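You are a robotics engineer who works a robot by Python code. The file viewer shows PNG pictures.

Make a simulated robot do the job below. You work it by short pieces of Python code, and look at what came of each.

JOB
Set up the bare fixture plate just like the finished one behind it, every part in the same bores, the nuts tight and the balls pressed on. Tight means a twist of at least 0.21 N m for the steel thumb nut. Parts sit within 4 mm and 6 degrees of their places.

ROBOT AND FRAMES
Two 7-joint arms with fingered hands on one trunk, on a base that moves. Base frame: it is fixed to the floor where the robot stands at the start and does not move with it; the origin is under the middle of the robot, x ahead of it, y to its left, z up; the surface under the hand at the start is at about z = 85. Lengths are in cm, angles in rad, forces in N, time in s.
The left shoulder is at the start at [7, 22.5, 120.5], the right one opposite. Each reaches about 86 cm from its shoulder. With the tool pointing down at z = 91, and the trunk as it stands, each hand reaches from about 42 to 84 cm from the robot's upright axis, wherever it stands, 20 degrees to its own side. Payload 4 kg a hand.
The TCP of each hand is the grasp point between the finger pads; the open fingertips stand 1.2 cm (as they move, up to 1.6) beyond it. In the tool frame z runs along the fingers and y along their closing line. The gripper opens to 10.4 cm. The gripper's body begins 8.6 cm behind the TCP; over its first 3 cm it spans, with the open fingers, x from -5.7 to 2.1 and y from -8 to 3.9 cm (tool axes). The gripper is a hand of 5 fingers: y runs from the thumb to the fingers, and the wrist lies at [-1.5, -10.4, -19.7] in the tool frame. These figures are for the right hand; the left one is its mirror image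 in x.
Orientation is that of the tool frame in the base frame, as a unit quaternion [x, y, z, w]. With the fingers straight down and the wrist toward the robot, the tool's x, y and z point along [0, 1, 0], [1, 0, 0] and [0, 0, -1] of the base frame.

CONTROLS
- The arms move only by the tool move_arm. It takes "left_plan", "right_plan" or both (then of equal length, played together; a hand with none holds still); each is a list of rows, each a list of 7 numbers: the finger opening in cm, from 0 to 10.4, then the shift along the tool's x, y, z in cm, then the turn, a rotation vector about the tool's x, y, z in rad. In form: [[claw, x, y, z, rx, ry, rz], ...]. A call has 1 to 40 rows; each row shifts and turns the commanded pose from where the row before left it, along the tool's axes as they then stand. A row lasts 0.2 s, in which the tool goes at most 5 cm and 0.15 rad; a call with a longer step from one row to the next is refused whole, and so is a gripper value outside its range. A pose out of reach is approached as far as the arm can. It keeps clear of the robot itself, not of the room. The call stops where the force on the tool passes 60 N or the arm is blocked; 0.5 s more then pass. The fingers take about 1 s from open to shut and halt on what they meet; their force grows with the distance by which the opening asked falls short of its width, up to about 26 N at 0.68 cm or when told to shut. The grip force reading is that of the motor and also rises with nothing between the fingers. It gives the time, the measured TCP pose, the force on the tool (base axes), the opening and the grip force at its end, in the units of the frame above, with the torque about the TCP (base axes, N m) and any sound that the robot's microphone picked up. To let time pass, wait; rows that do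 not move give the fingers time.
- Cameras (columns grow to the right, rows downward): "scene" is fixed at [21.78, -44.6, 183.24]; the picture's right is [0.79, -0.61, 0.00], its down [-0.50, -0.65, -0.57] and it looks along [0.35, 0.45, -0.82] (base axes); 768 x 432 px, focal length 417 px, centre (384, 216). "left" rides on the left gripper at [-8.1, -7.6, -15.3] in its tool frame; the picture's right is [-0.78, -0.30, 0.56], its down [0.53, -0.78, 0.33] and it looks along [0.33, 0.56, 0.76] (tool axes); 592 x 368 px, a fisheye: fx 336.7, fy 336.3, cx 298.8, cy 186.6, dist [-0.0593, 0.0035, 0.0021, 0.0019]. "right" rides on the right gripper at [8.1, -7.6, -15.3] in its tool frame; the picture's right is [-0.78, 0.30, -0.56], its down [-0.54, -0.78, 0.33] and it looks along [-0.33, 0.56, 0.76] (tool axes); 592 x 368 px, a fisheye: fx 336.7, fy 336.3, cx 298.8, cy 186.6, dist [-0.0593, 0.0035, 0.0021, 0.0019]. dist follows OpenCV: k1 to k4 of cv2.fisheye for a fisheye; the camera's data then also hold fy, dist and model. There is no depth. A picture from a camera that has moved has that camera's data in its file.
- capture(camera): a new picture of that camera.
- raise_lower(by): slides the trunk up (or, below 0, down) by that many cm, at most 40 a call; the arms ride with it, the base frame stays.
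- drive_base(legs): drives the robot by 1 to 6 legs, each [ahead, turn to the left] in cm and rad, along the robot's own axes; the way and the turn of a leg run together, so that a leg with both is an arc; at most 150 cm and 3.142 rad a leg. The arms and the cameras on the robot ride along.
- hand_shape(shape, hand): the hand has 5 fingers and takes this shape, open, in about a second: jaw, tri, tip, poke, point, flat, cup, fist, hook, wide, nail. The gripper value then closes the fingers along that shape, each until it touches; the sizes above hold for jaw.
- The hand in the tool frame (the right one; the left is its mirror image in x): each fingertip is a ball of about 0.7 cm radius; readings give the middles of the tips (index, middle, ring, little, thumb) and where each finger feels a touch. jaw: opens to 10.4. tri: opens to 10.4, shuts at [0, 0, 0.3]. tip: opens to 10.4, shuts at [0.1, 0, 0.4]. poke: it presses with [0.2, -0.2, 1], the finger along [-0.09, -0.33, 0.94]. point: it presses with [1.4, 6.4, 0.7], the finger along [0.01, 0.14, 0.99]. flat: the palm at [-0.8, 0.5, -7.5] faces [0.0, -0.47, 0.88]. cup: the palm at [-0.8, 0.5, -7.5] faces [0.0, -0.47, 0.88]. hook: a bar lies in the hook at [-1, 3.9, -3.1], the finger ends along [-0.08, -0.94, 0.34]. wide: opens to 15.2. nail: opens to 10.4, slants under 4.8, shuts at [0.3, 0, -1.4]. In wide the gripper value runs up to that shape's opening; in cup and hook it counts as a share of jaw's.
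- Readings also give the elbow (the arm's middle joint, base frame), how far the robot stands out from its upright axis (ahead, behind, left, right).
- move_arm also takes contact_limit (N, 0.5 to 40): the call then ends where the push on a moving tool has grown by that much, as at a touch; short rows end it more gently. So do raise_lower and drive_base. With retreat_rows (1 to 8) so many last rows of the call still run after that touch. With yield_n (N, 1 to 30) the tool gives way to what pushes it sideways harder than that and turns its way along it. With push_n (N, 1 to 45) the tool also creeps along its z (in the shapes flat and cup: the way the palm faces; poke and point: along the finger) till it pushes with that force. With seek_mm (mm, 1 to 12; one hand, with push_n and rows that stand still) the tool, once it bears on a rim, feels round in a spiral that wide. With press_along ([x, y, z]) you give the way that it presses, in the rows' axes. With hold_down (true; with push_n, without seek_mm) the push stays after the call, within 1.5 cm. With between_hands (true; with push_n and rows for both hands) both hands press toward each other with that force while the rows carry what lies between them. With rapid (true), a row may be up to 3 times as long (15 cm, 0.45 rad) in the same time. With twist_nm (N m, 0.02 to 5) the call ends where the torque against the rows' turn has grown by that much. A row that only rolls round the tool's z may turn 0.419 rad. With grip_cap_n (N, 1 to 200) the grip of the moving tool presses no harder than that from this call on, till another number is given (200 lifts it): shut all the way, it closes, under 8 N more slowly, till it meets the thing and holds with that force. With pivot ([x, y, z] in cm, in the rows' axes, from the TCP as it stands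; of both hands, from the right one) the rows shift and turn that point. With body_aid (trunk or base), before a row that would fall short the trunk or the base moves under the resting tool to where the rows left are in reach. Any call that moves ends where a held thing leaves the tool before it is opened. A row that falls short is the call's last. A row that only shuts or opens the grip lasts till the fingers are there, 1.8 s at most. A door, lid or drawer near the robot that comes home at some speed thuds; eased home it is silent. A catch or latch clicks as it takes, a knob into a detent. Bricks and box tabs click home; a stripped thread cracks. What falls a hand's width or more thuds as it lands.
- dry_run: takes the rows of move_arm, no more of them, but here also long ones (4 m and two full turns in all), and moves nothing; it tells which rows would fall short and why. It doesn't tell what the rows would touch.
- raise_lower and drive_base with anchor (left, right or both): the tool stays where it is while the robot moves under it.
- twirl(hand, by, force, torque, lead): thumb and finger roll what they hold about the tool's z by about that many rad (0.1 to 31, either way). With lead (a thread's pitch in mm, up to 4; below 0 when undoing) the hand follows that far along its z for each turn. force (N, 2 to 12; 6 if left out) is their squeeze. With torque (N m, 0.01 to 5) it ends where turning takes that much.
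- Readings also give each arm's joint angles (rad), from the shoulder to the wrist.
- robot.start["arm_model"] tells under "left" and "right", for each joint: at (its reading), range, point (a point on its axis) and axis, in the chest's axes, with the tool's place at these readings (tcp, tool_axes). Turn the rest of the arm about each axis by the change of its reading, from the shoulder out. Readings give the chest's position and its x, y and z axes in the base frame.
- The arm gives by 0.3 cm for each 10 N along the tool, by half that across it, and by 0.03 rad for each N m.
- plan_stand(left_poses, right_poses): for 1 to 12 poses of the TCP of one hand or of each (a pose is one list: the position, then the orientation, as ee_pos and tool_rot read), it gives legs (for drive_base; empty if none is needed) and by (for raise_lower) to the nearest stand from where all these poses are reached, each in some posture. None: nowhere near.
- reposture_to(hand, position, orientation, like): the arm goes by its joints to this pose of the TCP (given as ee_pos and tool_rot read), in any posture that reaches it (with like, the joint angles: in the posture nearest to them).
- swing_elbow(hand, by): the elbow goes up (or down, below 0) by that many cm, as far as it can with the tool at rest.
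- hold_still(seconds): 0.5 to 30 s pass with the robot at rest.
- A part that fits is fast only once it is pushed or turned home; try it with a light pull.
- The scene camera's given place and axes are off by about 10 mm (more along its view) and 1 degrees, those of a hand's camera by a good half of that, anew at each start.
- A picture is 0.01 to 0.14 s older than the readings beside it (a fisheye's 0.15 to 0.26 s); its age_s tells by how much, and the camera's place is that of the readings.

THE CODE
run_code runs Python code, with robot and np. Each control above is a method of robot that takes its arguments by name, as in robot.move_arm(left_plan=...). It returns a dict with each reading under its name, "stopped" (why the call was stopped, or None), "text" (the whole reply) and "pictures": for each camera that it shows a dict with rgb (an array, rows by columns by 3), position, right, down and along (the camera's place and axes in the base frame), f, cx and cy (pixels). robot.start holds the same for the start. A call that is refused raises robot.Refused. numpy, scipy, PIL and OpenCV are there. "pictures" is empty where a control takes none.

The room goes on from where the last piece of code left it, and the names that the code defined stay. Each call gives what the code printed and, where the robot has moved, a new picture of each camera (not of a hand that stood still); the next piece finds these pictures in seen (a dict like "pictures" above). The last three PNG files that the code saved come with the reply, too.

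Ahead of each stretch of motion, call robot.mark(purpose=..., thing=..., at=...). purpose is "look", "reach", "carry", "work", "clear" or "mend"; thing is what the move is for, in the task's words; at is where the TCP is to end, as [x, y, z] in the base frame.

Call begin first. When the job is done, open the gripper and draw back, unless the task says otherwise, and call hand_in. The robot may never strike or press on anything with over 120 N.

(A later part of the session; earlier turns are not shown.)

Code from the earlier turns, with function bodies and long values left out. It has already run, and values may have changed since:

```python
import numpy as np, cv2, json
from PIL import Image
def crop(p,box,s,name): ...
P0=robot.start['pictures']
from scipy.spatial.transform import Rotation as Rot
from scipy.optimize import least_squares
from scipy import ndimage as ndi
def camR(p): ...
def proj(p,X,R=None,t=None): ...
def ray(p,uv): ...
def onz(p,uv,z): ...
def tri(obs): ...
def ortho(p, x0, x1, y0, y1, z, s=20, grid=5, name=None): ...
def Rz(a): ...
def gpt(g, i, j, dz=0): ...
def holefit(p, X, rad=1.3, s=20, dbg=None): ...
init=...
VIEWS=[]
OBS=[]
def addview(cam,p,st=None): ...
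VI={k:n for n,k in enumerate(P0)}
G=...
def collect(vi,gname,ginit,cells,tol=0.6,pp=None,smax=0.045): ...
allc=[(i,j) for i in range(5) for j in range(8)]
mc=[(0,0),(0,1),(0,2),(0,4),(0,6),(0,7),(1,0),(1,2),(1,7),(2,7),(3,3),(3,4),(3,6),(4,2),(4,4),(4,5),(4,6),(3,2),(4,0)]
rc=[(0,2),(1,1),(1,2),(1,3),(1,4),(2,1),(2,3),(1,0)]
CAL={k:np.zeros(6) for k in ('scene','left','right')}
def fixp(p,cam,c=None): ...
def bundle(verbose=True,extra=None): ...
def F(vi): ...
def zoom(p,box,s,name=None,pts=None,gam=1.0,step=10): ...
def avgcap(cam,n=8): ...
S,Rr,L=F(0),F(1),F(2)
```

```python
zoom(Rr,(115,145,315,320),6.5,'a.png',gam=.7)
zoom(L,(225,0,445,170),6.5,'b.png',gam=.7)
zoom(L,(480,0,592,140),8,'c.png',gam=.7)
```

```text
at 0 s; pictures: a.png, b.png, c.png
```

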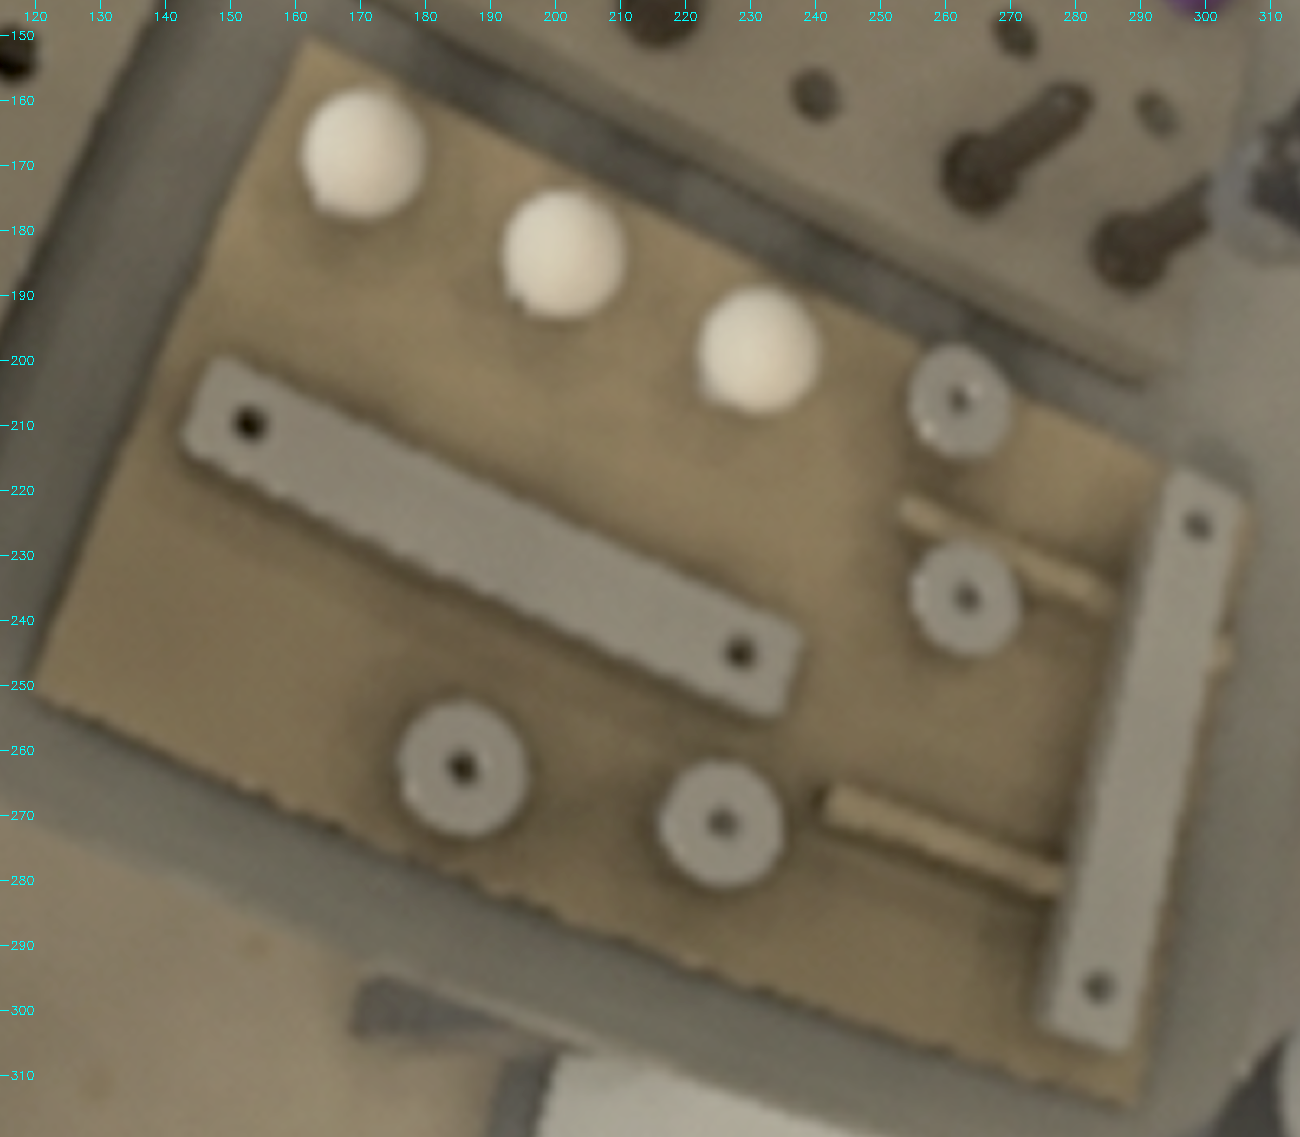

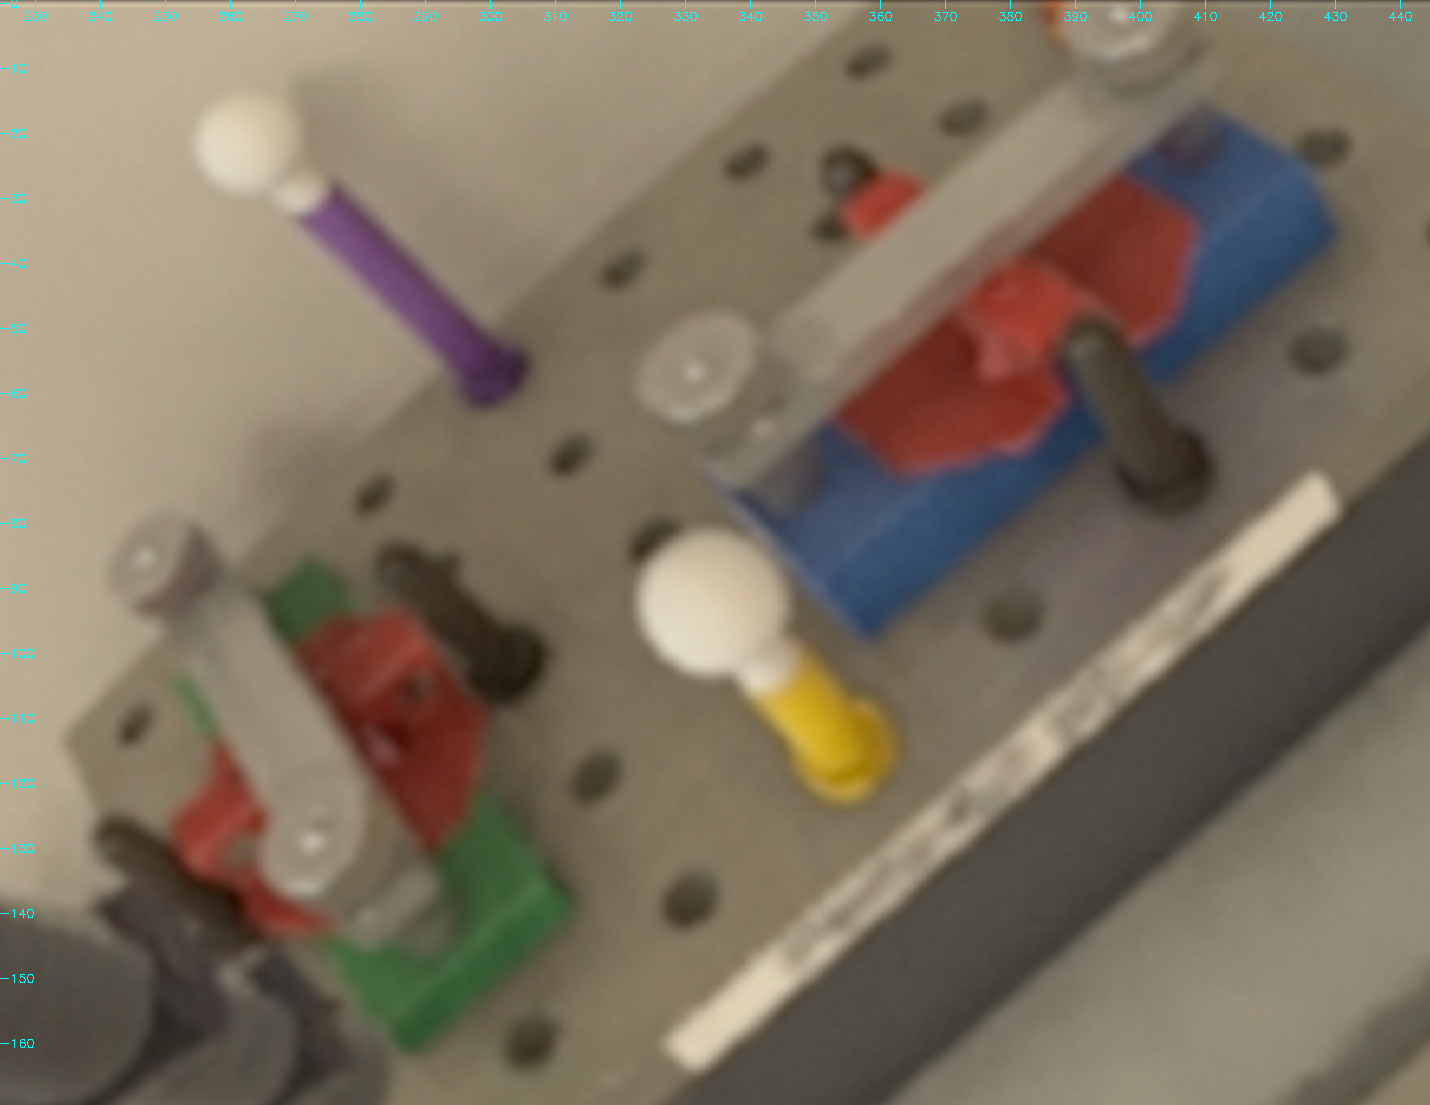

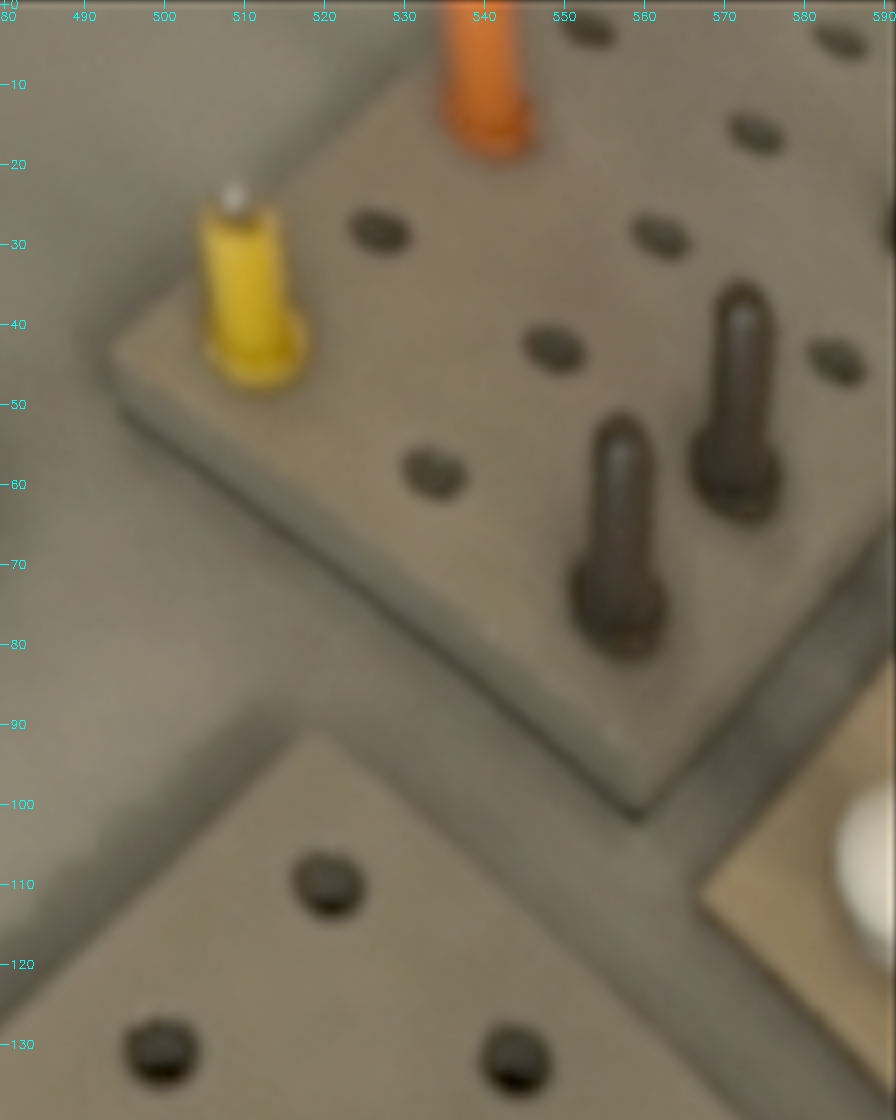

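```python
def loc(X,g='bare'):
    g=G[g]; d=(np.array(X)-g[:3])@Rz(g[3]); return d*np.array([1,-1,1])   # (a away, b right, h up)
def W(a,b,h,g='bare'): return gpt(G[g],a/5,b/5,h)
def vh(p,uv,X):  # height at which the ray passes nearest the vertical through X
    d=ray(p,uv)[0]; t=p['position']; s=((X[:2]-t[:2])@d[:2])/(d[:2]@d[:2]); Y=t+s*d; return Y[2]-X[2],np.linalg.norm(Y[:2]-X[:2])
def T(name,obs,g='bare'):
    X,e=tri(obs); print(name,X.round(2),'loc',loc(X,g).round(2),e); return X
print('model')
T('ball purple',[(S,(473.8,93.7)),(L,(262.7,21.3))],'model')
T('ball yellow',[(S,(426.2,141.7)),(L,(334.3,92))],'model')
print('ball orange',vh(S,(520.5,145.3),W(15,35,0,'model')))
T('nut g near',[(S,(408.3,119)),(L,(272.7,129))],'model')
T('nut g far',[(S,(438,98)),(L,(247,85.5))],'model')
T('nut b left',[(S,(448,136.5)),(L,(331.7,56.3))],'model')
T('nut b right',[(S,(486.3,161.7)),(L,(397,1.7))],'model')
T('pin 0,5 top',[(S,(454,164)),(L,(391.7,50))],'model')
T('pin 2,5 top',[(S,(476.7,144.5)),(L,(354,24.5))],'model')
T('pin 2,2 top',[(S,(435.6,118)),(L,(285,85))],'model')
T('pin 2,0 top',[(S,(411,102.5)),(L,(241.5,127))],'model')
T('blue corner bottom NL',[(S,(436,157)),(L,(358.3,97.5))],'model')
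T('blue corner top NL',[(S,(435.7,152)),(L,(352.5,88.5))],'model')
T('blue corner bottom NR',[(S,(479,187.5)),(L,(430.5,35.5))],'model')
T('blue corner top NR',[(S,(480,181)),(L,(426,26))],'model')
T('green corner bottom NR',[(S,(411,140.5)),(L,(313,139))],'model')
T('green corner top NR',[(S,(410.7,136.8)),(L,(308.5,134.5))],'model')
T('green corner top NL',[(S,(397.7,129.5)),(L,(284.5,156.5))],'model')
T('strap b NL top',[(S,(440.7,141)),(L,(338,69.5))],'model')
print('stock')
T('yellow tip',[(S,(495.8,231.3)),(Rr,(219.7,77.3)),(L,(508.7,24))],'rackR')
T('orange tip',[(S,(531.7,250.5)),(Rr,(273.7,98))],'rackR')
T('purple tip',[(S,(571.5,271.8)),(Rr,(327,119))],'rackR')
T('pin1 top',[(S,(488.6,267)),(Rr,(227.5,130.5)),(L,(572.3,36))],'rackR')
T('pin3 top',[(S,(523.5,294)),(Rr,(280,159.5))],'rackR')
T('ball0',[(Rr,(170.5,168.2)),(L,(595,107))])
T('ball1',[(S,(465.4,296)),(Rr,(201.3,183.7))])
T('ball2',[(S,(483.4,311.2)),(Rr,(231.3,198.5))])
T('nut0',[(S,(437.7,338.5)),(Rr,(185.7,262.8))])
T('nut1',[(S,(462.2,355)),(Rr,(225.6,271.3))])
T('nut2',[(S,(499.9,344.7)),(Rr,(263.2,236.7))])
T('nut3',[(S,(507,325)),(Rr,(262.2,206.3))])
T('strapA h0',[(S,(429.7,302.3)),(Rr,(153,209.8))])
T('strapA h1',[(S,(471.6,340.4)),(Rr,(228.4,245))])
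T('strapB h0',[(S,(533.5,348.6)),(Rr,(298.8,225.3))])
T('strapB h1',[(S,(498.8,392.2)),(Rr,(283.5,296.4))])
T('tray corner',[(S,(501.3,413)),(Rr,(289,315.3))])
T('rail end',[(S,(476,358.5)),(Rr,(242,268.3))])
print('nests')
for n,uv in dict(gs0=(258,140),gs1=(293.5,118.3),bs0=(277.5,154),bs1=(313.5,131)).items():
    for h in (6,7,8): print(n,h,loc(onz(S,uv,G['rackL'][2]+h)[0],'rackL'))
```

```text
model
ball purple [101.15  17.28 104.73] loc [19.77 14.93 11.71] [[-0.0, -0.0], [0.0, 0.0]]
ball yellow [81.35 14.49 99.85] loc [-0.22 15.07  6.83] [[-0.0, 0.0], [-0.0, -0.0]]
ball orange (np.float64(8.904059221439894), np.float64(0.04648328053610455))
nut g near [83.7  25.11 99.13] loc [3.51 4.86 6.11] [[-0.0, 0.0], [-0.1, -0.0]]
nut g far [96.68 26.74 99.24] loc [16.59  4.96  6.21] [[-0.0, -0.1], [0.1, 0.0]]
nut b left [ 87.01  11.9  100.47] loc [ 5.04 18.39  7.45] [[-0.0, 0.1], [-0.1, -0.1]]
nut b right [ 88.64  -1.23 100.61] loc [ 4.91 31.62  7.59] [[-0.0, 0.1], [-0.1, -0.1]]
pin 0,5 top [82.81  4.54 98.58] loc [-0.1  25.13  5.56] [[0.0, -0.1], [0.1, 0.1]]
pin 2,5 top [92.7   5.95 98.59] loc [ 9.89 25.04  5.56] [[-0.1, 0.2], [-0.4, -0.2]]
pin 2,2 top [90.33 20.62 98.99] loc [ 9.49 10.18  5.97] [[-0.0, 0.3], [-0.6, -0.2]]
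pin 2,0 top [89.04 30.33 98.92] loc [9.51 0.39 5.89] [[0.0, 0.1], [-0.2, -0.1]]
blue corner bottom NL [84.23 12.67 93.23] loc [ 2.39 17.25  0.21] [[-0.1, 0.3], [-0.5, -0.4]]
blue corner top NL [83.54 12.42 96.11] loc [ 1.67 17.41  3.09] [[0.0, -0.0], [0.1, 0.0]]
blue corner bottom NR [86.13 -2.98 93.34] loc [ 2.19 33.01  0.32] [[-0.1, 0.1], [-0.2, -0.1]]
blue corner top NR [85.92 -2.8  95.96] loc [ 2.   32.81  2.93] [[-0.3, 0.5], [-0.8, -0.6]]
green corner bottom NR [82.51 21.99 93.51] loc [1.92 7.79 0.49] [[-0.1, 0.3], [-0.4, -0.3]]
green corner top NR [82.03 21.73 95.49] loc [1.41 7.99 2.47] [[-0.1, 0.4], [-0.6, -0.4]]
green corner top NL [80.92 26.38 95.73] loc [0.93 3.22 2.71] [[0.1, -0.2], [0.4, 0.2]]
strap b NL top [84.81 12.35 99.68] loc [ 2.92 17.65  6.65] [[-0.0, 0.1], [-0.3, -0.2]]
stock
yellow tip [ 80.36 -15.3   91.93] loc [ 9.96 -0.12  4.75] [[-0.0, -0.0], [0.0, 0.1], [-0.1, -0.1]]
orange tip [ 81.94 -25.25  94.05] loc [10.22  9.96  6.87] [[-0.0, 0.0], [0.0, -0.0]]
purple tip [ 83.17 -35.14  96.71] loc [10.13 19.92  9.52] [[0.0, -0.2], [-0.0, 0.2]]
pin1 top [ 71.18 -21.63  92.7 ] loc [0.03 4.95 5.52] [[0.3, -0.6], [0.2, 0.4], [0.4, 0.8]]
pin3 top [ 72.55 -31.59  92.55] loc [ 0.07 15.01  5.37] [[0.1, -0.3], [-0.1, 0.4]]
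ball0 [ 62.17 -17.28  88.77] loc [11.17 43.95  1.61] [[-0.0, 0.0], [-0.0, -0.0]]
ball1 [ 63.27 -22.76  88.04] loc [11.54 49.52  0.88] [[-0.0, 0.0], [0.0, -0.1]]
ball2 [ 64.   -28.2   88.01] loc [11.53 55.01  0.85] [[-0.0, 0.0], [0.0, -0.1]]
nut0 [ 51.19 -26.34  87.07] loc [-0.91 51.47 -0.09] [[-0.0, 0.0], [0.0, -0.1]]
nut1 [ 53.14 -32.56  86.99] loc [ 0.2  57.89 -0.17] [[0.0, -0.0], [-0.0, 0.0]]
nut2 [ 61.61 -36.14  87.1 ] loc [ 8.11 62.56 -0.05] [[-0.1, 0.1], [0.1, -0.1]]
nut3 [ 66.43 -33.89  87.06] loc [13.19 60.97 -0.1 ] [[0.0, -0.0], [-0.0, 0.0]]
strapA h0 [ 55.8  -18.29  86.5 ] loc [ 4.72 44.1  -0.66] [[-0.0, 0.0], [0.0, -0.0]]
strapA h1 [ 57.35 -31.39  86.59] loc [ 4.52 57.29 -0.57] [[0.0, -0.0], [-0.0, 0.1]]
strapB h0 [ 66.91 -41.45  87.52] loc [12.66 68.53  0.36] [[-0.0, 0.0], [0.0, -0.0]]
strapB h1 [ 53.75 -43.19  87.56] loc [-0.61 68.51  0.4 ] [[0.0, -0.0], [-0.0, 0.0]]
tray corner [ 51.67 -46.43  85.73] loc [-3.1  71.45 -1.43] [[-0.2, 0.1], [0.1, -0.2]]
rail end [ 55.11 -34.99  86.64] loc [ 1.83 60.57 -0.52] [[-0.3, 0.2], [0.3, -0.4]]
nests
gs0 6 [  3.567 -15.536   6.   ]
gs0 7 [  3.159 -14.536   7.   ]
gs0 8 [  2.751 -13.535   8.   ]
gs1 6 [ 16.946 -15.541   6.   ]
gs1 7 [ 16.39 -14.54   7.  ]
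gs1 8 [ 15.833 -13.539   8.   ]
bs0 6 [ 4.285 -6.817  6.   ]
bs0 7 [ 3.868 -5.914  7.   ]
bs0 8 [ 3.452 -5.01   8.   ]
bs1 6 [17.801 -6.783  6.   ]
bs1 7 [17.235 -5.879  7.   ]
bs1 8 [16.668 -4.976  8.   ]
at 0 s; pictures: none, as the robot has not moved
```

```python
ST=dict(robot.start)
def upd(r):
    for k,v in r.items():
        if k!='pictures': ST[k]=v
    return r
def pose(h,st=None):
    st=ST if st is None else st
    return np.array(st[h+'_ee_pos'],float),Rot.from_quat(st[h+'_tool_rot']).as_matrix()
RD=np.array([[0,1,0],[1,0,0],[0,0,-1.]])
def Ry(deg): return Rz(np.radians(deg))@RD      # tool down, tool y at this heading
def yawof(R): return np.degrees(np.arctan2(R[1,1],R[0,1]))
AM=robot.start['arm_model']
def fk(h,q):
    m=AM[h]; R=np.eye(3); t=np.zeros(3); pts=[]
    for k in range(7):
        a=np.array(m['axis'][k]); a=a/np.linalg.norm(a); p=np.array(m['point'][k]); pts.append(R@p+t)
        Q=Rot.from_rotvec(a*(q[k]-m['at'][k])).as_matrix()
        t=R@(p-Q@p)+t; R=R@Q
    return R@np.array(m['tcp'])+t,R@np.array(m['tool_axes']).T,pts
def ik(h,X,R,q0=None,chest=(0,0,120.5),head=0,tries=1):
    m=AM[h]; rg=np.array(m['range']); Xc=Rz(head).T@(np.array(X)-np.array(chest)); Rc=Rz(head).T@R
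    best=None; rs=np.random.RandomState(0)
    for n in range(tries):
        q=np.array(ST[h+'_joint angles'] if q0 is None else q0) if n==0 else rg[:,0]+(rg[:,1]-rg[:,0])*rs.rand(7)
        qq=np.clip(q,rg[:,0]+.03,rg[:,1]-.03)
        def f(x):
            p,Q,_=fk(h,x); return np.r_[p-Xc,20*Rot.from_matrix(Q@Rc.T).as_rotvec(),0.02*(x-qq)]
        s=least_squares(f,qq,bounds=(rg[:,0]+.02,rg[:,1]-.02)); e=np.linalg.norm(s.fun[:6])
        if best is None or e<best[0]-1e-2: best=(e,s.x)
        if e<0.05: break
    return best
def rows_from(p0,R0,poses,claws):
    rows=[]; p,R=p0,R0
    for (P,Q),c in zip(poses,claws):
        rows.append([float(c)]+(R.T@(P-p)).tolist()+Rot.from_matrix(R.T@Q).as_rotvec().tolist()); p,R=P,Q
    return rows
def dry(h,targets,claw=None):
    p,R=pose(h); c=ST[h+'_opening'] if claw is None else claw
    r=robot.dry_run(**{h+'_plan':rows_from(p,R,targets,[min(c,10.4)]*len(targets))}); return r['text']
print(onz(S,[(290,270),(355,415)],0))
print('red near',onz(S,[(351.5,123.3)],87.6),'red far',onz(S,[(368.5,92.8)],87.6))
print('rib near',onz(S,[(341,120.5),(363.5,127)],87.6),'rib far',onz(S,[(362,98),(376.3,88)],87.6))
Y0=np.degrees(G['bare'][3])
print(dry('left',[(W(10,-15,12,'rackL'),Ry(Y0-90)),(W(10,-15,1.3,'rackL'),Ry(Y0-90)),(W(10,-15,12,'rackL'),Ry(Y0-90)),(W(10,5,12),Ry(Y0-90)),(W(10,5,1.3),Ry(Y0-90)),(W(10,5,12),Ry(Y0-90)),(W(10,-5,12,'rackL'),Ry(Y0-90)),(W(10,-5,2,'rackL'),Ry(Y0-90)),(W(10,-5,12,'rackL'),Ry(Y0-90)),(W(5,25,12),Ry(Y0)),(W(5,25,2),Ry(Y0))]))
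```

```text
[[ 42.87   58.735   0.   ]
 [ 30.783 -13.641   0.   ]]
red near [[76.056 44.295 87.6  ]] red far [[89.527 53.254 87.6  ]]
rib near [[74.057 47.483 87.6  ]
 [78.178 40.504 87.6  ]] rib far [[86.121 52.4   87.6  ]
 [93.244 53.675 87.6  ]]
every row is in reach
left fingertips at the last pose, as now bent (base frame): [[59.3, 0.8, 88.9], [59.2, 2.5, 88.8], [59.1, 4.2, 89.2], [58.6, 5.7, 91.1], [47.7, -0.1, 89.0]]
at 0 s; pictures: scene
```

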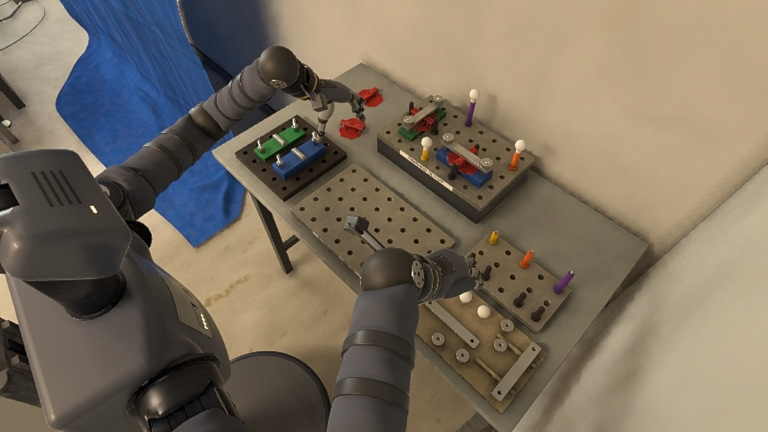

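```python
from scipy.spatial.transform import Slerp
def path(p0,R0,c0,wps,vmax=4.2,wmax=0.135,acc=1.6):
    # wps: (pos,R,claw[,blend radius[,speed cm/row]]) ; returns poses and claws for the rows
    P=[np.array(p0,float)]+[np.array(w[0],float) for w in wps]; Rs=[R0]+[w[1] for w in wps]; C=[c0]+[w[2] for w in wps]
    rb=[0]+[(w[3] if len(w)>3 else 4) for w in wps]; vs=[(w[4] if len(w)>4 else vmax) for w in wps]
    n=len(P)-1; sl=Slerp(np.arange(n+1),Rot.from_matrix(np.array(Rs))); Ls=[max(np.linalg.norm(P[k+1]-P[k]),1e-6) for k in range(n)]
    U=[];X=[]
    lin=lambda u:np.array([np.interp(u,np.arange(n+1),np.array(P)[:,d]) for d in range(3)])
    u0=0
    for k in range(1,n+1):
        if k<n and rb[k]>0:
            a=min(rb[k]/Ls[k-1],k-u0,.9); b=min(rb[k]/Ls[k],.5)
        else: a=b=0
        for u in np.linspace(u0,k-a,60,endpoint=False): U.append(u);X.append(lin(u))
        if a or b:
            A,B=lin(k-a),lin(k+b)
            for t in np.linspace(0,1,40,endpoint=False):
                U.append((1-t)**2*(k-a)+2*t*(1-t)*k+t*t*(k+b)); X.append((1-t)**2*A+2*t*(1-t)*P[k]+t*t*B)
        u0=k+b
    U.append(n);X.append(P[-1]); U=np.array(U);X=np.array(X); RR=sl(np.clip(U,0,n))
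    dp=np.linalg.norm(np.diff(X,axis=0),axis=1); dr=(RR[1:]*RR[:-1].inv()).magnitude()
    ds=np.maximum(np.maximum(dp,dr*vmax/wmax),1e-7); vl=np.array([vs[min(int(u),n-1)] for u in U]); v=vl.copy(); v[0]=0.5*min(1,vl[0]); v[-1]=0.25*min(1,vl[-1])
    for k in range(len(ds)): v[k+1]=min(v[k+1],np.sqrt(v[k]**2+2*acc*ds[k]))
    for k in range(len(ds)-1,-1,-1): v[k]=min(v[k],np.sqrt(v[k+1]**2+2*acc*ds[k]))
    t=np.r_[0,np.cumsum(2*ds/(v[1:]+v[:-1]))]; N=max(1,int(np.ceil(t[-1]-1e-3))); ts=np.linspace(0,t[-1],N+1)[1:]
    us=np.interp(ts,t,U); Xs=np.array([np.interp(ts,t,X[:,d]) for d in range(3)]).T
    return list(zip(Xs,sl(np.clip(us,0,n)).as_matrix())),np.interp(us,np.arange(n+1),C)
CLAW={'left':10.4,'right':10.4}
CMD={'left':None,'right':None}
LOG=[]
def brief(r,h):
    p,R=pose(h)
    s='%s t%.1f pos %s loc %s yaw %.2f tilt %s F %s M %s open %.2f gf %.1f'%(h,ST['clock'],p.round(2),loc(p).round(2),yawof(R),np.degrees(R[:2,2]).round(2),ST[h+'_ft_force'],ST[h+'_moment'],ST[h+'_opening'],ST[h+'_gripper_force'])
    known=('clock','left_','right_','trunk travel','robot x','stands out','chest ')
    ex=[l for l in r['text'].split('\n') if l.strip() and (not l.startswith(known) or (l.startswith(h) and 'touch' in l))]
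    print(s,('STOPPED: %s'%r['stopped']) if r['stopped'] else '',' | '.join(ex))
def send(h,rows,**kw):
    r=upd(robot.move_arm(**{h+'_plan':rows},**kw)); CLAW[h]=rows[-1][0]; LOG.append(r); brief(r,h); return r
def plan(h,wps,**kw):
    p,R=pose(h); ps,cs=path(p,R,CLAW[h],wps,**kw); return rows_from(p,R,ps,cs)
def go(h,wps,vmax=4.2,wmax=0.135,hold=0,**kw):
    rows=plan(h,wps,vmax=vmax,wmax=wmax); rows+=[[rows[-1][0],0,0,0,0,0,0]]*hold
    while len(rows)>40:
        r=send(h,rows[:40],**kw); rows=rows[40:]
        if r['stopped']: return r
    return send(h,rows,**kw)
def snap(cam):
    return robot.capture(camera=cam)['pictures'][cam]
tgt=W(10,-5,13,'rackL')
robot.mark(purpose='reach',thing='blue nest',at=W(10,-5,2,'rackL').tolist())
r=go('left',[(tgt,Ry(Y0-90),7.6)])
print(r['text']); print(r['pictures'].keys())
```

```text
left t3.1 pos [54.16 40.66 99.91] loc [ 10.9  -14.55  12.75] yaw -82.55 tilt [0.11 0.01] F [-0.5, 0.0, 0.1] M [0.01, 0.0, 0.0] open 7.80 gf 0.0  left joints allow a turn about the tool's z of: [1.571, -4.189]
clock: 3.1
left_ee_pos: [54.16, 40.66, 99.91]
left_tool_rot: [0.998, 0.065, 0.001, 0.0]
left_ft_force: [-0.5, 0.0, 0.1]
left_moment: [0.01, 0.0, 0.0]
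left_opening: 7.8
left_gripper_force: 0.0
left_shape: jaw
left_fingertips: [[-0.6, 4.5, 0.41], [1.1, 4.58, 0.41], [2.73, 4.66, -0.06], [4.36, 4.72, -1.39], [0.0, -4.61, 0.29]]
left_joint angles: [0.997, 0.962, -0.583, 1.185, 1.719, -1.751, -1.295]
left_elbow: [24.46, 48.94, 110.93]
right_ee_pos: [46.25, -25.55, 119.48]
right_tool_rot: [0.707, 0.707, 0.0, 0.0]
right_ft_force: [-0.1, 0.3, 0.8]
right_moment: [0.01, 0.01, 0.0]
right_opening: 10.34
right_gripper_force: 0.0
right_shape: jaw
right_fingertips: [[0.59, 5.86, 0.32], [-1.02, 5.87, 0.43], [-2.7, 5.87, 0.03], [-4.27, 5.71, -1.85], [0.0, -5.85, 0.26]]
right_joint angles: [-0.162, 2.265, 0.531, 2.128, 1.796, -1.005, 0.937]
right_elbow: [12.1, -47.13, 141.77]
left joints allow a turn about the tool's z of: [1.571, -4.189]
trunk travel left (down, up): [-70.0, 24.0]
robot x, y, heading: [0.07, -0.02, -0.001]
stands out: [60.7, 27.0, 57.0, 55.2]
chest position: [-0.08, -0.01, 120.5]
chest axes: [[1.0, 0.0, 0.0], [0.0, 1.0, -0.0001], [0.0, 0.0001, 1.0]]
dict_keys([])
at 3 s; pictures: scene, left
```

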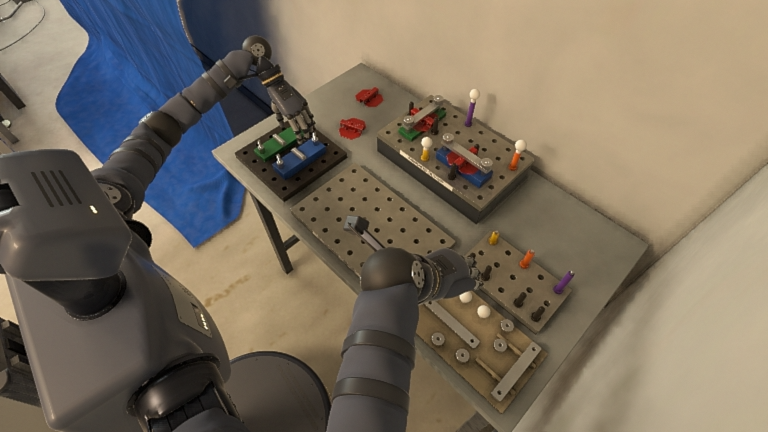

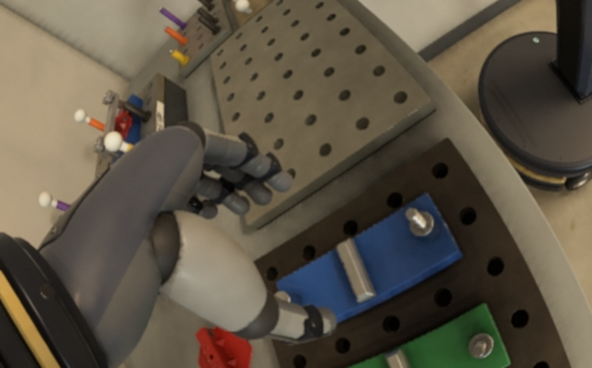

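```python
CELLS={'bare':allc,'rackL':[(i,-j) for i in range(5) for j in range(5)],'model':mc,'rackR':[(i,j) for i in range(3) for j in range(5)]}
def addpic(cam,p=None,grids=('bare','rackL','rackR','model'),tol=0.7,doB=True,verbose=True,maxd=48):
    p=seen[cam] if p is None else p
    vi=addview(cam,p); VIEWS[vi]['st']=dict(ST); q=F(vi); cnt={}
    for g in grids:
        cells=[c for c in CELLS[g] if (lambda d:np.linalg.norm(d)<maxd and -d[2]/np.linalg.norm(d)>0.6 and d@q['along']>0.5*np.linalg.norm(d))(gpt(G[g],*c)-q['position'])] if cam!='scene' else CELLS[g]
        n0=len(OBS)
        for i,j in cells:
            X=gpt(G[g],i,j); h=holefit(q,X)
            if h is None: continue
            if 1.52<h[2]<1.82 and h[3]<(0.09 if g=='rackL' else 0.05) and np.linalg.norm(h[0]-X)<tol: OBS.append((vi,g,i,j,h[1]))
        cnt[g]=len(OBS)-n0
    print('view',vi,cnt)
    if doB: bundle(verbose)
    return vi
v=addpic('left',tol=0.9)
L=F(v)
zoom(L,(250,130,540,368),4.5,'a.png',gam=.7,step=20,pts=[gpt(G['rackL'],*c) for c in CELLS['rackL']]+[gpt(G['bare'],*c) for c in allc])
zoom(L,(180,310,270,368),12,'b.png',gam=.8)
zoom(seen['scene'],(335,80,395,145),16,'c.png',gam=.7)
```

```text
view 3 {'bare': 10, 'rackL': 2, 'rackR': 0, 'model': 0}
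view 0 scene 51 rms px 0.08 
view 1 right 32 rms px 0.09 [ 0.003 -0.004  0.001 -0.     0.    -0.   ]
view 2 left 30 rms px 0.09 [ 0.038  0.02   0.064 -0.     0.001  0.002]
view 3 left 12 rms px 0.13 [-0.031 -0.018 -0.063  0.    -0.001 -0.001]
scene [-0.334 -0.581  0.728 -0.004  0.003 -0.001] [0.404 0.353 0.386 0.002 0.003 0.004]
left [ 0.414  0.195  0.064  0.    -0.003  0.003] [0.271 0.197 0.36  0.003 0.002 0.004]
right [ 0.337 -0.783  0.229 -0.003  0.007 -0.002] [0.304 0.231 0.395 0.003 0.003 0.004]
bare [45.686 24.898 87.126] 7.53 [0.077 0.125 0.461 0.004]
model [79.947 29.487 93.095] 7.58 [0.103 0.115 0.479 0.005]
rackL [45.466 34.451 87.135] 7.59 [0.079 0.128 0.464 0.005]
rackR [ 70.843 -16.672  87.219] 7.49 [0.213 0.103 0.468 0.005]
at 3 s; pictures: a.png, b.png, c.png
```

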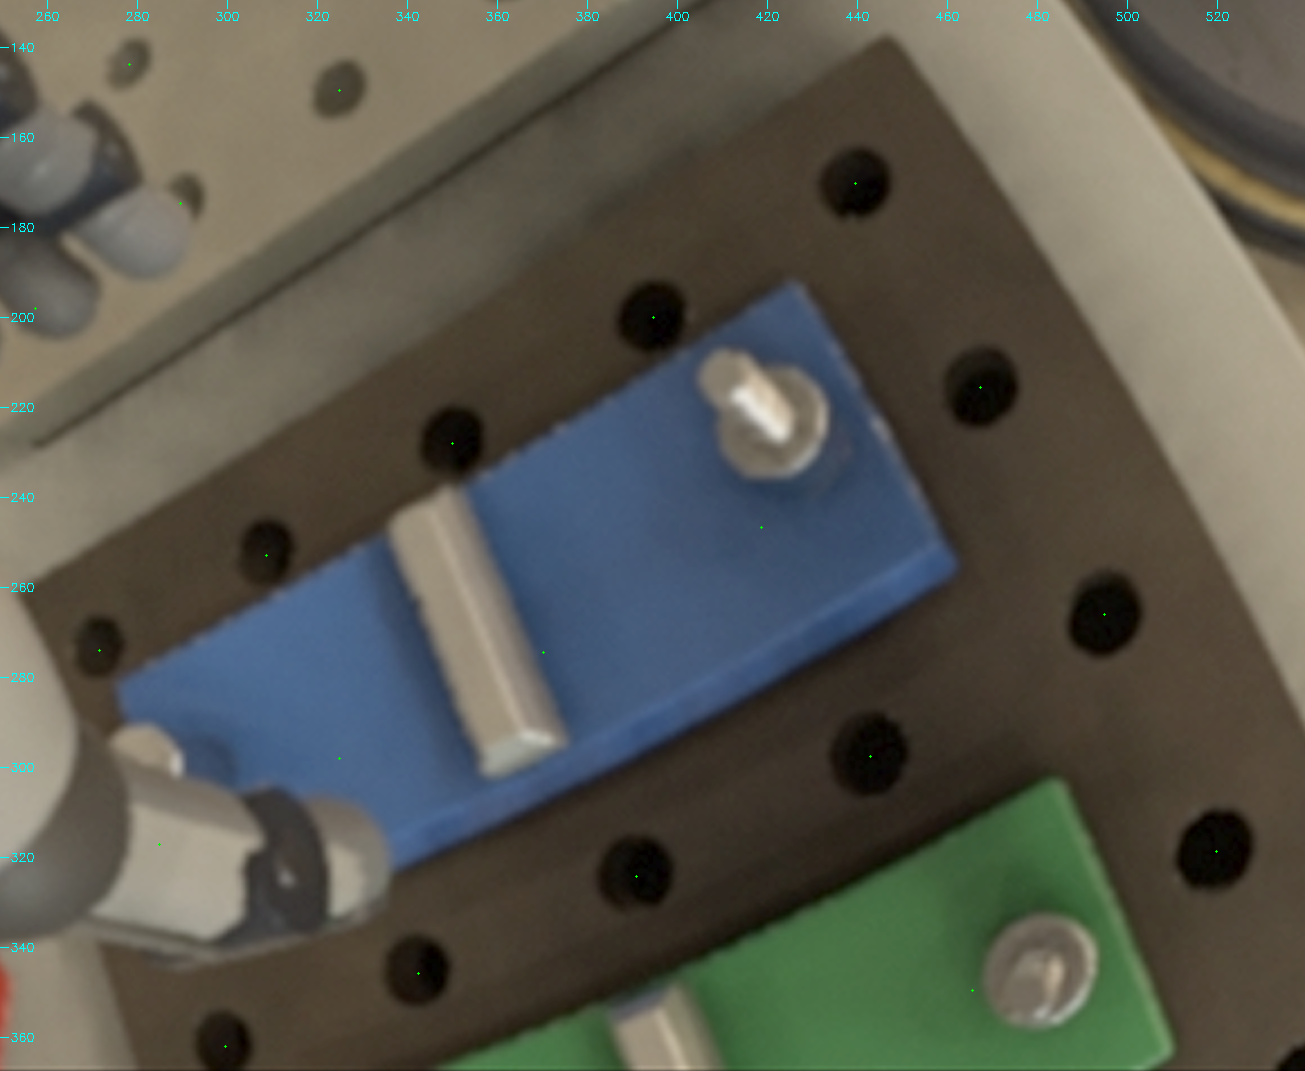

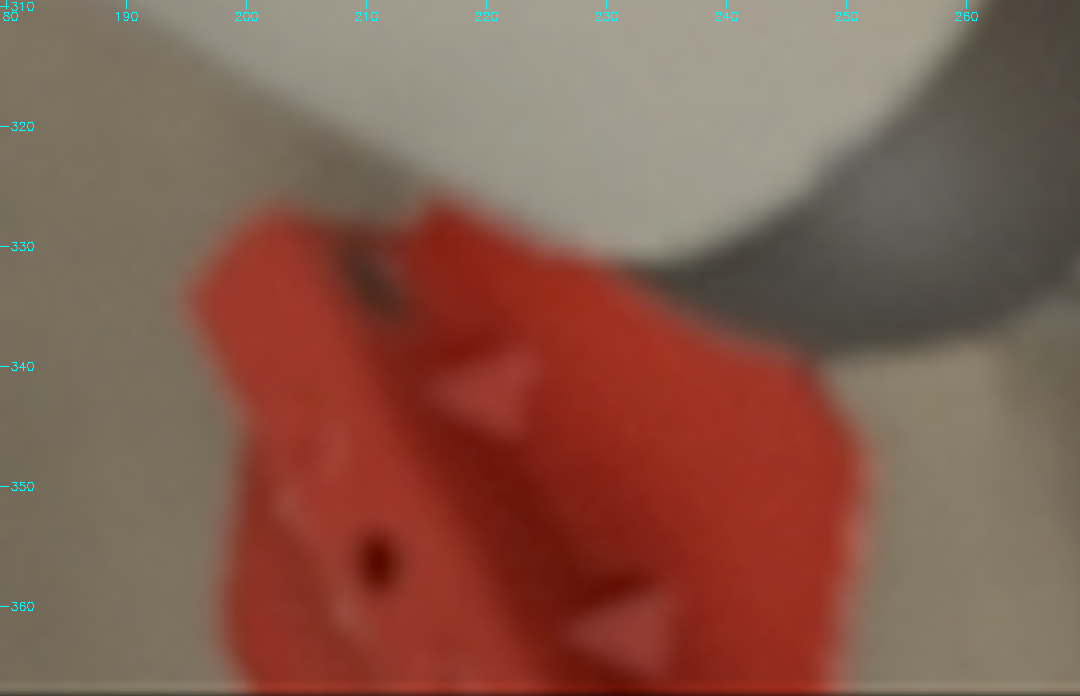

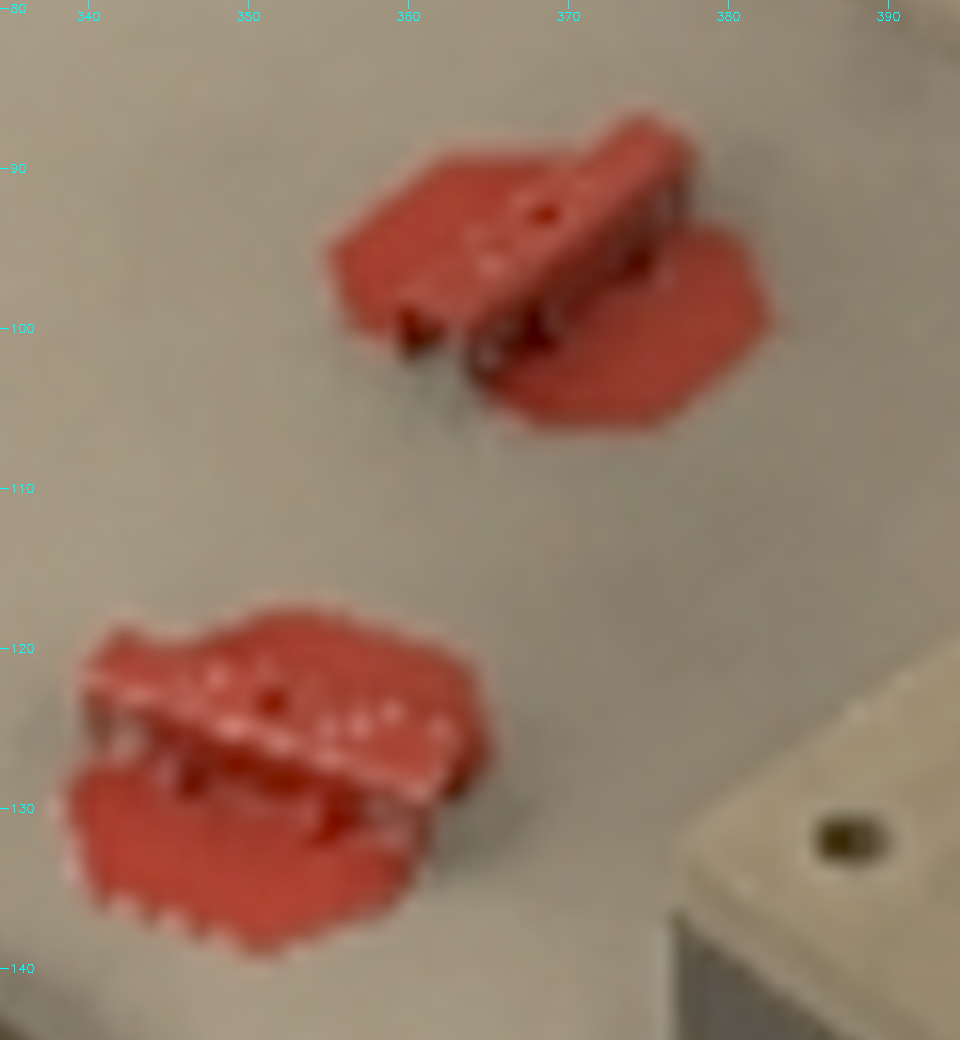

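```python
for c in CELLS['rackL']:
    X=gpt(G['rackL'],*c); h=holefit(L,X,rad=1.1)
    if h: print(c,(h[0]-X).round(2),round(h[2],2),round(h[3],2))
for c in allc:
    X=gpt(G['bare'],*c); h=holefit(L,X,rad=1.1)
    if h and c[1]<3: print('bare',c,(h[0]-X).round(2),round(h[2],2),round(h[3],2))
S=F(0)
T('blue stud near top',[(S,(277.5,154.5)),(L,(411.3,212.7))],'rackL')
T('blue collar near',[(S,(279.3,161.5)),(L,(421,223.3))],'rackL')
T('blue top near-left',[(S,(271.2,163.8)),(L,(457.7,249))],'rackL')
T('blue top near-right',[(S,(283.3,172.7)),(L,(426.3,191.5))],'rackL')
T('blue top far-right',[(S,(325.3,146.3)),(L,(275,281.7))],'rackL')
T('green top near-right',[(S,(263.5,158.3)),(L,(485,302.3))],'rackL')
T('green top near-left',[(S,(253,149.5)),(L,(510,363.5))],'rackL')
T('green stud near top',[(S,(258,140)),(L,(477,346))],'rackL')
T('ridge left end apex',[(S,(292.3,147.5)),(L,(365.7,292))],'rackL')
T('red near hole',[(S,(351.5,123.3)),(L,(211,356.3))],'bare')
T('red rib end',[(S,(363.5,126.5)),(L,(199,330))],'bare')
```

```text
(0, 0) [ 0.01 -0.    0.  ] 1.7 0.03
(0, -1) [0.11 0.01 0.  ] 1.77 0.1
(0, -2) [-0.01 -0.    0.  ] 1.64 0.04
(0, -3) [0.06 0.   0.  ] 1.68 0.09
(1, 0) [0.02 0.07 0.  ] 1.82 0.26
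(1, -1) [-0.61 -0.48  0.  ] 0.97 0.53
(1, -2) [-0.    0.14  0.  ] 1.8 0.16
(1, -3) [-0.64 -1.25  0.  ] 1.36 0.27
(2, 0) [-0.08 -0.02  0.  ] 1.81 0.43
(2, -1) [-0.  -0.4  0. ] 0.91 0.48
(2, -2) [-0.03  0.02  0.  ] 1.74 0.13
(3, 0) [-0.04 -0.05  0.  ] 1.72 0.3
(3, -2) [-0.    0.01  0.  ] 1.73 0.1
(4, 0) [-0.04 -0.1   0.  ] 1.68 0.09
(4, -1) [ 1.17 -1.1   0.  ] 0.62 0.59
bare (0, 0) [0.02 0.03 0.  ] 1.66 0.02
bare (0, 1) [0.03 0.03 0.  ] 1.64 0.02
bare (0, 2) [0.02 0.06 0.  ] 1.69 0.03
bare (1, 0) [ 0.02 -0.01  0.  ] 1.67 0.02
bare (1, 1) [-0.01  0.02  0.  ] 1.64 0.03
bare (1, 2) [0.   0.03 0.  ] 1.66 0.02
bare (2, 0) [-0.   -0.02  0.  ] 1.66 0.03
bare (2, 1) [-0.01  0.01  0.  ] 1.63 0.02
bare (2, 2) [-0.02 -0.    0.  ] 1.64 0.03
bare (3, 0) [-0.29 -0.16  0.  ] 1.17 0.02
bare (3, 1) [-0.01 -0.02  0.  ] 1.61 0.02
bare (3, 2) [-0.01 -0.03  0.  ] 1.62 0.02
bare (4, 0) [ 0.77 -0.74  0.  ] 0.84 0.24
bare (4, 1) [0.89 1.11 0.  ] 1.43 0.49
bare (4, 2) [-0.48 -0.26  0.  ] 1.74 0.26
blue stud near top [48.12 39.87 94.94] loc [ 3.35 -5.02  7.81] [[-0.1, 0.1], [-0.5, 0.1]]
blue collar near [48.11 39.86 92.07] loc [ 3.34 -5.01  4.93] [[0.1, -0.1], [0.6, -0.2]]
blue top near-left [46.36 42.31 90.1 ] loc [ 1.92 -7.67  2.97] [[0.3, -0.1], [1.0, -0.3]]
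blue top near-right [47.23 37.   90.24] loc [ 2.08 -2.29  3.1 ] [[-0.4, 0.2], [-1.5, 0.4]]
blue top far-right [63.07 38.93 89.77] loc [18.04 -2.11  2.64] [[0.1, -0.1], [0.3, -0.1]]
green top near-right [45.81 46.84 88.87] loc [  1.98 -12.23   1.73] [[-0.0, 0.0], [-0.1, 0.0]]
green top near-left [45.11 52.34 88.57] loc [  2.01 -17.78   1.43] [[0.1, -0.0], [0.5, -0.1]]
green stud near top [46.76 49.4  94.  ] loc [  3.26 -14.64   6.86] [[0.2, -0.1], [0.8, -0.2]]
ridge left end apex [54.   42.95 91.47] loc [ 9.59 -7.29  4.34] [[-0.3, 0.3], [-1.5, 0.5]]
red near hole [76.7  44.72 87.2 ] loc [ 33.34 -15.58   0.08] [[-0.0, 0.1], [-0.2, 0.1]]
red rib end [78.82 41.03 87.03] loc [ 34.97 -11.65  -0.09] [[-0.2, 0.7], [-1.7, 0.7]]
at 3 s; pictures: none, as the robot has not moved
```

```python
def circfit(p,X,r0,dr=0.3,sign=1,n=36,mincon=0.04,ch=None):
    # circle edge on plane z=X[2]; sign=+1: dark inside, bright outside
    X=np.array(X,float); img=p['rgb'].astype(np.float32).mean(2) if ch is None else ch; H,Wd=img.shape
    an=np.arange(n)*2*np.pi/n; rs=np.linspace(r0-dr,r0+dr,41)
    for it in range(3):
        pts=np.c_[(X[0]+np.outer(np.cos(an),rs)).ravel(),(X[1]+np.outer(np.sin(an),rs)).ravel(),np.full(n*41,X[2])]
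        uv=proj(p,pts).astype(np.float32)
        if uv[:,0].min()<0 or uv[:,1].min()<0 or uv[:,0].max()>Wd-1 or uv[:,1].max()>H-1: return None
        g=ndi.map_coordinates(img,[uv[:,1],uv[:,0]],order=3,prefilter=True).reshape(n,41)
        d=sign*ndi.gaussian_filter1d(g,2.0,axis=1,order=1,mode='nearest'); k=d.argmax(1)
        con=sign*(g[:,-1]-g[:,0])/np.maximum(g.max(1),1)
        ok=(k>2)&(k<38)&(con>mincon)
        if ok.sum()<n*.4: return None
        w=np.clip(d-0.7*d.max(1)[:,None],0,None); re=(w*rs).sum(1)/np.maximum(w.sum(1),1e-9)
        E=np.c_[X[0]+np.cos(an)*re,X[1]+np.sin(an)*re][ok]
        s=least_squares(lambda x:np.hypot(E[:,0]-x[0],E[:,1]-x[1])-x[2],[X[0],X[1],r0],loss='cauchy',f_scale=0.03)
        X[:2]=s.x[:2]
    return X,proj(p,X)[0],2*s.x[2],(np.abs(s.fun)<0.05).sum()/n
def addobs(vi,grids,tol=0.5,maxd=48):
    q=F(vi); cam=VIEWS[vi]['cam']; cnt={}
    for g in grids:
        n0=len(OBS)
        for c in CELLS[g]:
            X=gpt(G[g],*c); d=X-q['position']; D=np.linalg.norm(d)
            if cam!='scene' and not(D<maxd and -d[2]/D>0.55 and d@q['along']>0.5*D): continue
            h=circfit(q,X,0.78)
            if h is not None and 1.42<h[2]<1.72 and h[3]>0.8 and np.linalg.norm(h[0]-X)<tol: OBS.append((vi,g,c[0],c[1],h[1]))
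        cnt[g]=len(OBS)-n0
    print('view',vi,cnt)
def addpic(cam,p=None,grids=('bare','rackL','rackR'),tol=0.5,verbose=False):
    p=seen[cam] if p is None else p
    vi=addview(cam,p); VIEWS[vi]['st']=dict(ST); addobs(vi,grids,tol); bundle(verbose); print('d',VIEWS[vi].get('d')); return vi
OBS[:]=[o for o in OBS if o[0]!=3]; addobs(3,('bare','rackL')); bundle()
Y0=np.degrees(G['bare'][3]); YL=np.degrees(G['rackL'][3])
r=go('left',[(W(9.6,-5,8,'rackL'),Ry(YL-90),7.6),(W(9.6,-5,1.9,'rackL'),Ry(YL-90),7.6,0,2.5)])
pre=snap('left'); preST=dict(ST)
r=send('left',[[0,0,0,0,0,0,0]],grip_cap_n=200)
print(ST['left_fingertips'])
```

```text
view 3 {'bare': 13, 'rackL': 10}
view 0 scene 51 rms px 0.08 
view 1 right 32 rms px 0.09 [ 0.003 -0.004  0.001 -0.     0.    -0.   ]
view 2 left 30 rms px 0.09 [ 0.036  0.02   0.058 -0.001  0.     0.002]
view 3 left 23 rms px 0.09 [-0.03  -0.017 -0.057  0.001 -0.    -0.002]
scene [-0.324 -0.598  0.703 -0.004  0.003 -0.002] [0.4   0.349 0.387 0.002 0.003 0.004]
left [ 0.422  0.22   0.063  0.001 -0.003  0.002] [0.271 0.195 0.36  0.003 0.002 0.004]
right [ 0.344 -0.773  0.216 -0.003  0.007 -0.002] [0.306 0.232 0.394 0.003 0.003 0.004]
bare [45.681 24.873 87.126] 7.54 [0.08  0.122 0.462 0.004]
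model [79.934 29.46  93.105] 7.59 [0.102 0.111 0.478 0.004]
rackL [45.427 34.415 87.141] 7.47 [0.077 0.125 0.463 0.004]
rackR [ 70.836 -16.699  87.243] 7.49 [0.213 0.099 0.469 0.005]
left t4.6 pos [54.4  40.61 89.17] loc [ 10.71 -14.46   2.04] yaw -82.43 tilt [-0.01  0.11] F [0.2, 0.0, 0.1] M [0.01, 0.0, 0.03] open 7.80 gf 0.0  left joints allow a turn about the tool's z of: [1.571, -4.189]
left t6.3 pos [54.43 40.57 89.17] loc [ 10.73 -14.41   2.04] yaw -82.43 tilt [0.11 0.12] F [-0.2, 0.2, 0.6] M [-0.05, 0.01, -0.08] open 5.00 gf 26.2  left_touch: [[-0.6, 2.78, 0.39], [1.13, 2.86, 0.38], [2.75, 2.81, 0.01], -, [0.01, -2.9, 0.38]] | left joints allow a turn about the tool's z of: [1.571, -4.189]
[[-0.59, 3.15, 0.37], [1.08, 3.22, 0.41], [2.81, 3.32, 0.04], [4.22, 3.45, -1.24], [-0.08, -3.29, 0.24]]
at 6 s; pictures: scene, left
```

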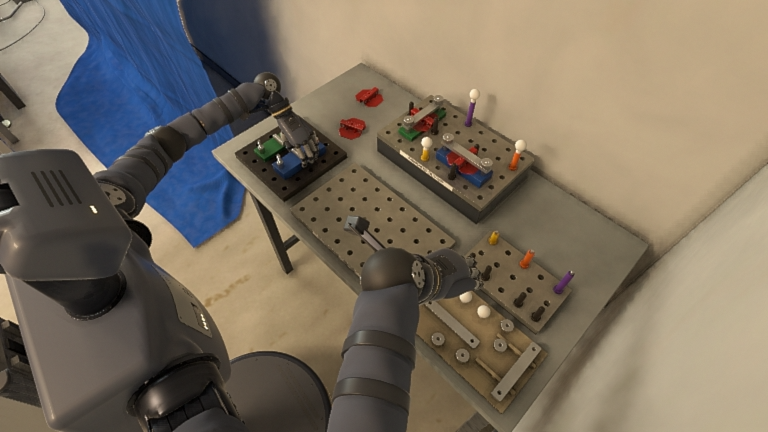

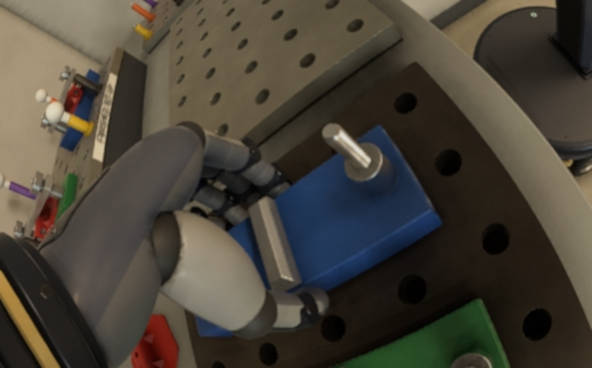

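```python
ref_blue=seen['left']; vb=addpic('left'); pg,Rg=pose('left')
print(loc(pg,'rackL'))
robot.mark(purpose='carry',thing='blue nest',at=W(5,25,1.9).tolist())
r=go('left',[(pg+[0,0,3.5],Rg,0,0,0.8)])
print(ST['left_fingertips'])
```

```text
view 4 {'bare': 3, 'rackL': 6, 'rackR': 0}
d [-0.001 -0.045 -0.026  0.001  0.     0.001]
[ 9.708 -4.934  2.054]
left t8.6 pos [54.38 40.74 92.68] loc [ 10.68 -14.6    5.58] yaw -82.43 tilt [-0.01  0.11] F [0.3, 0.1, -8.2] M [0.01, -0.01, -0.03] open 4.36 gf 25.9  left_touch: [[-0.59, 2.86, 0.37], [1.06, 2.79, 0.41], [2.72, 2.61, 0.06], -, [-0.14, -2.77, 0.26]] | left joints allow a turn about the tool's z of: [1.571, -4.189]
[[-0.59, 3.15, 0.37], [1.08, 3.18, 0.5], [2.81, 3.22, 0.0], [4.23, 3.24, -1.17], [0.0, -3.25, 0.32]]
at 9 s; pictures: scene, left
```

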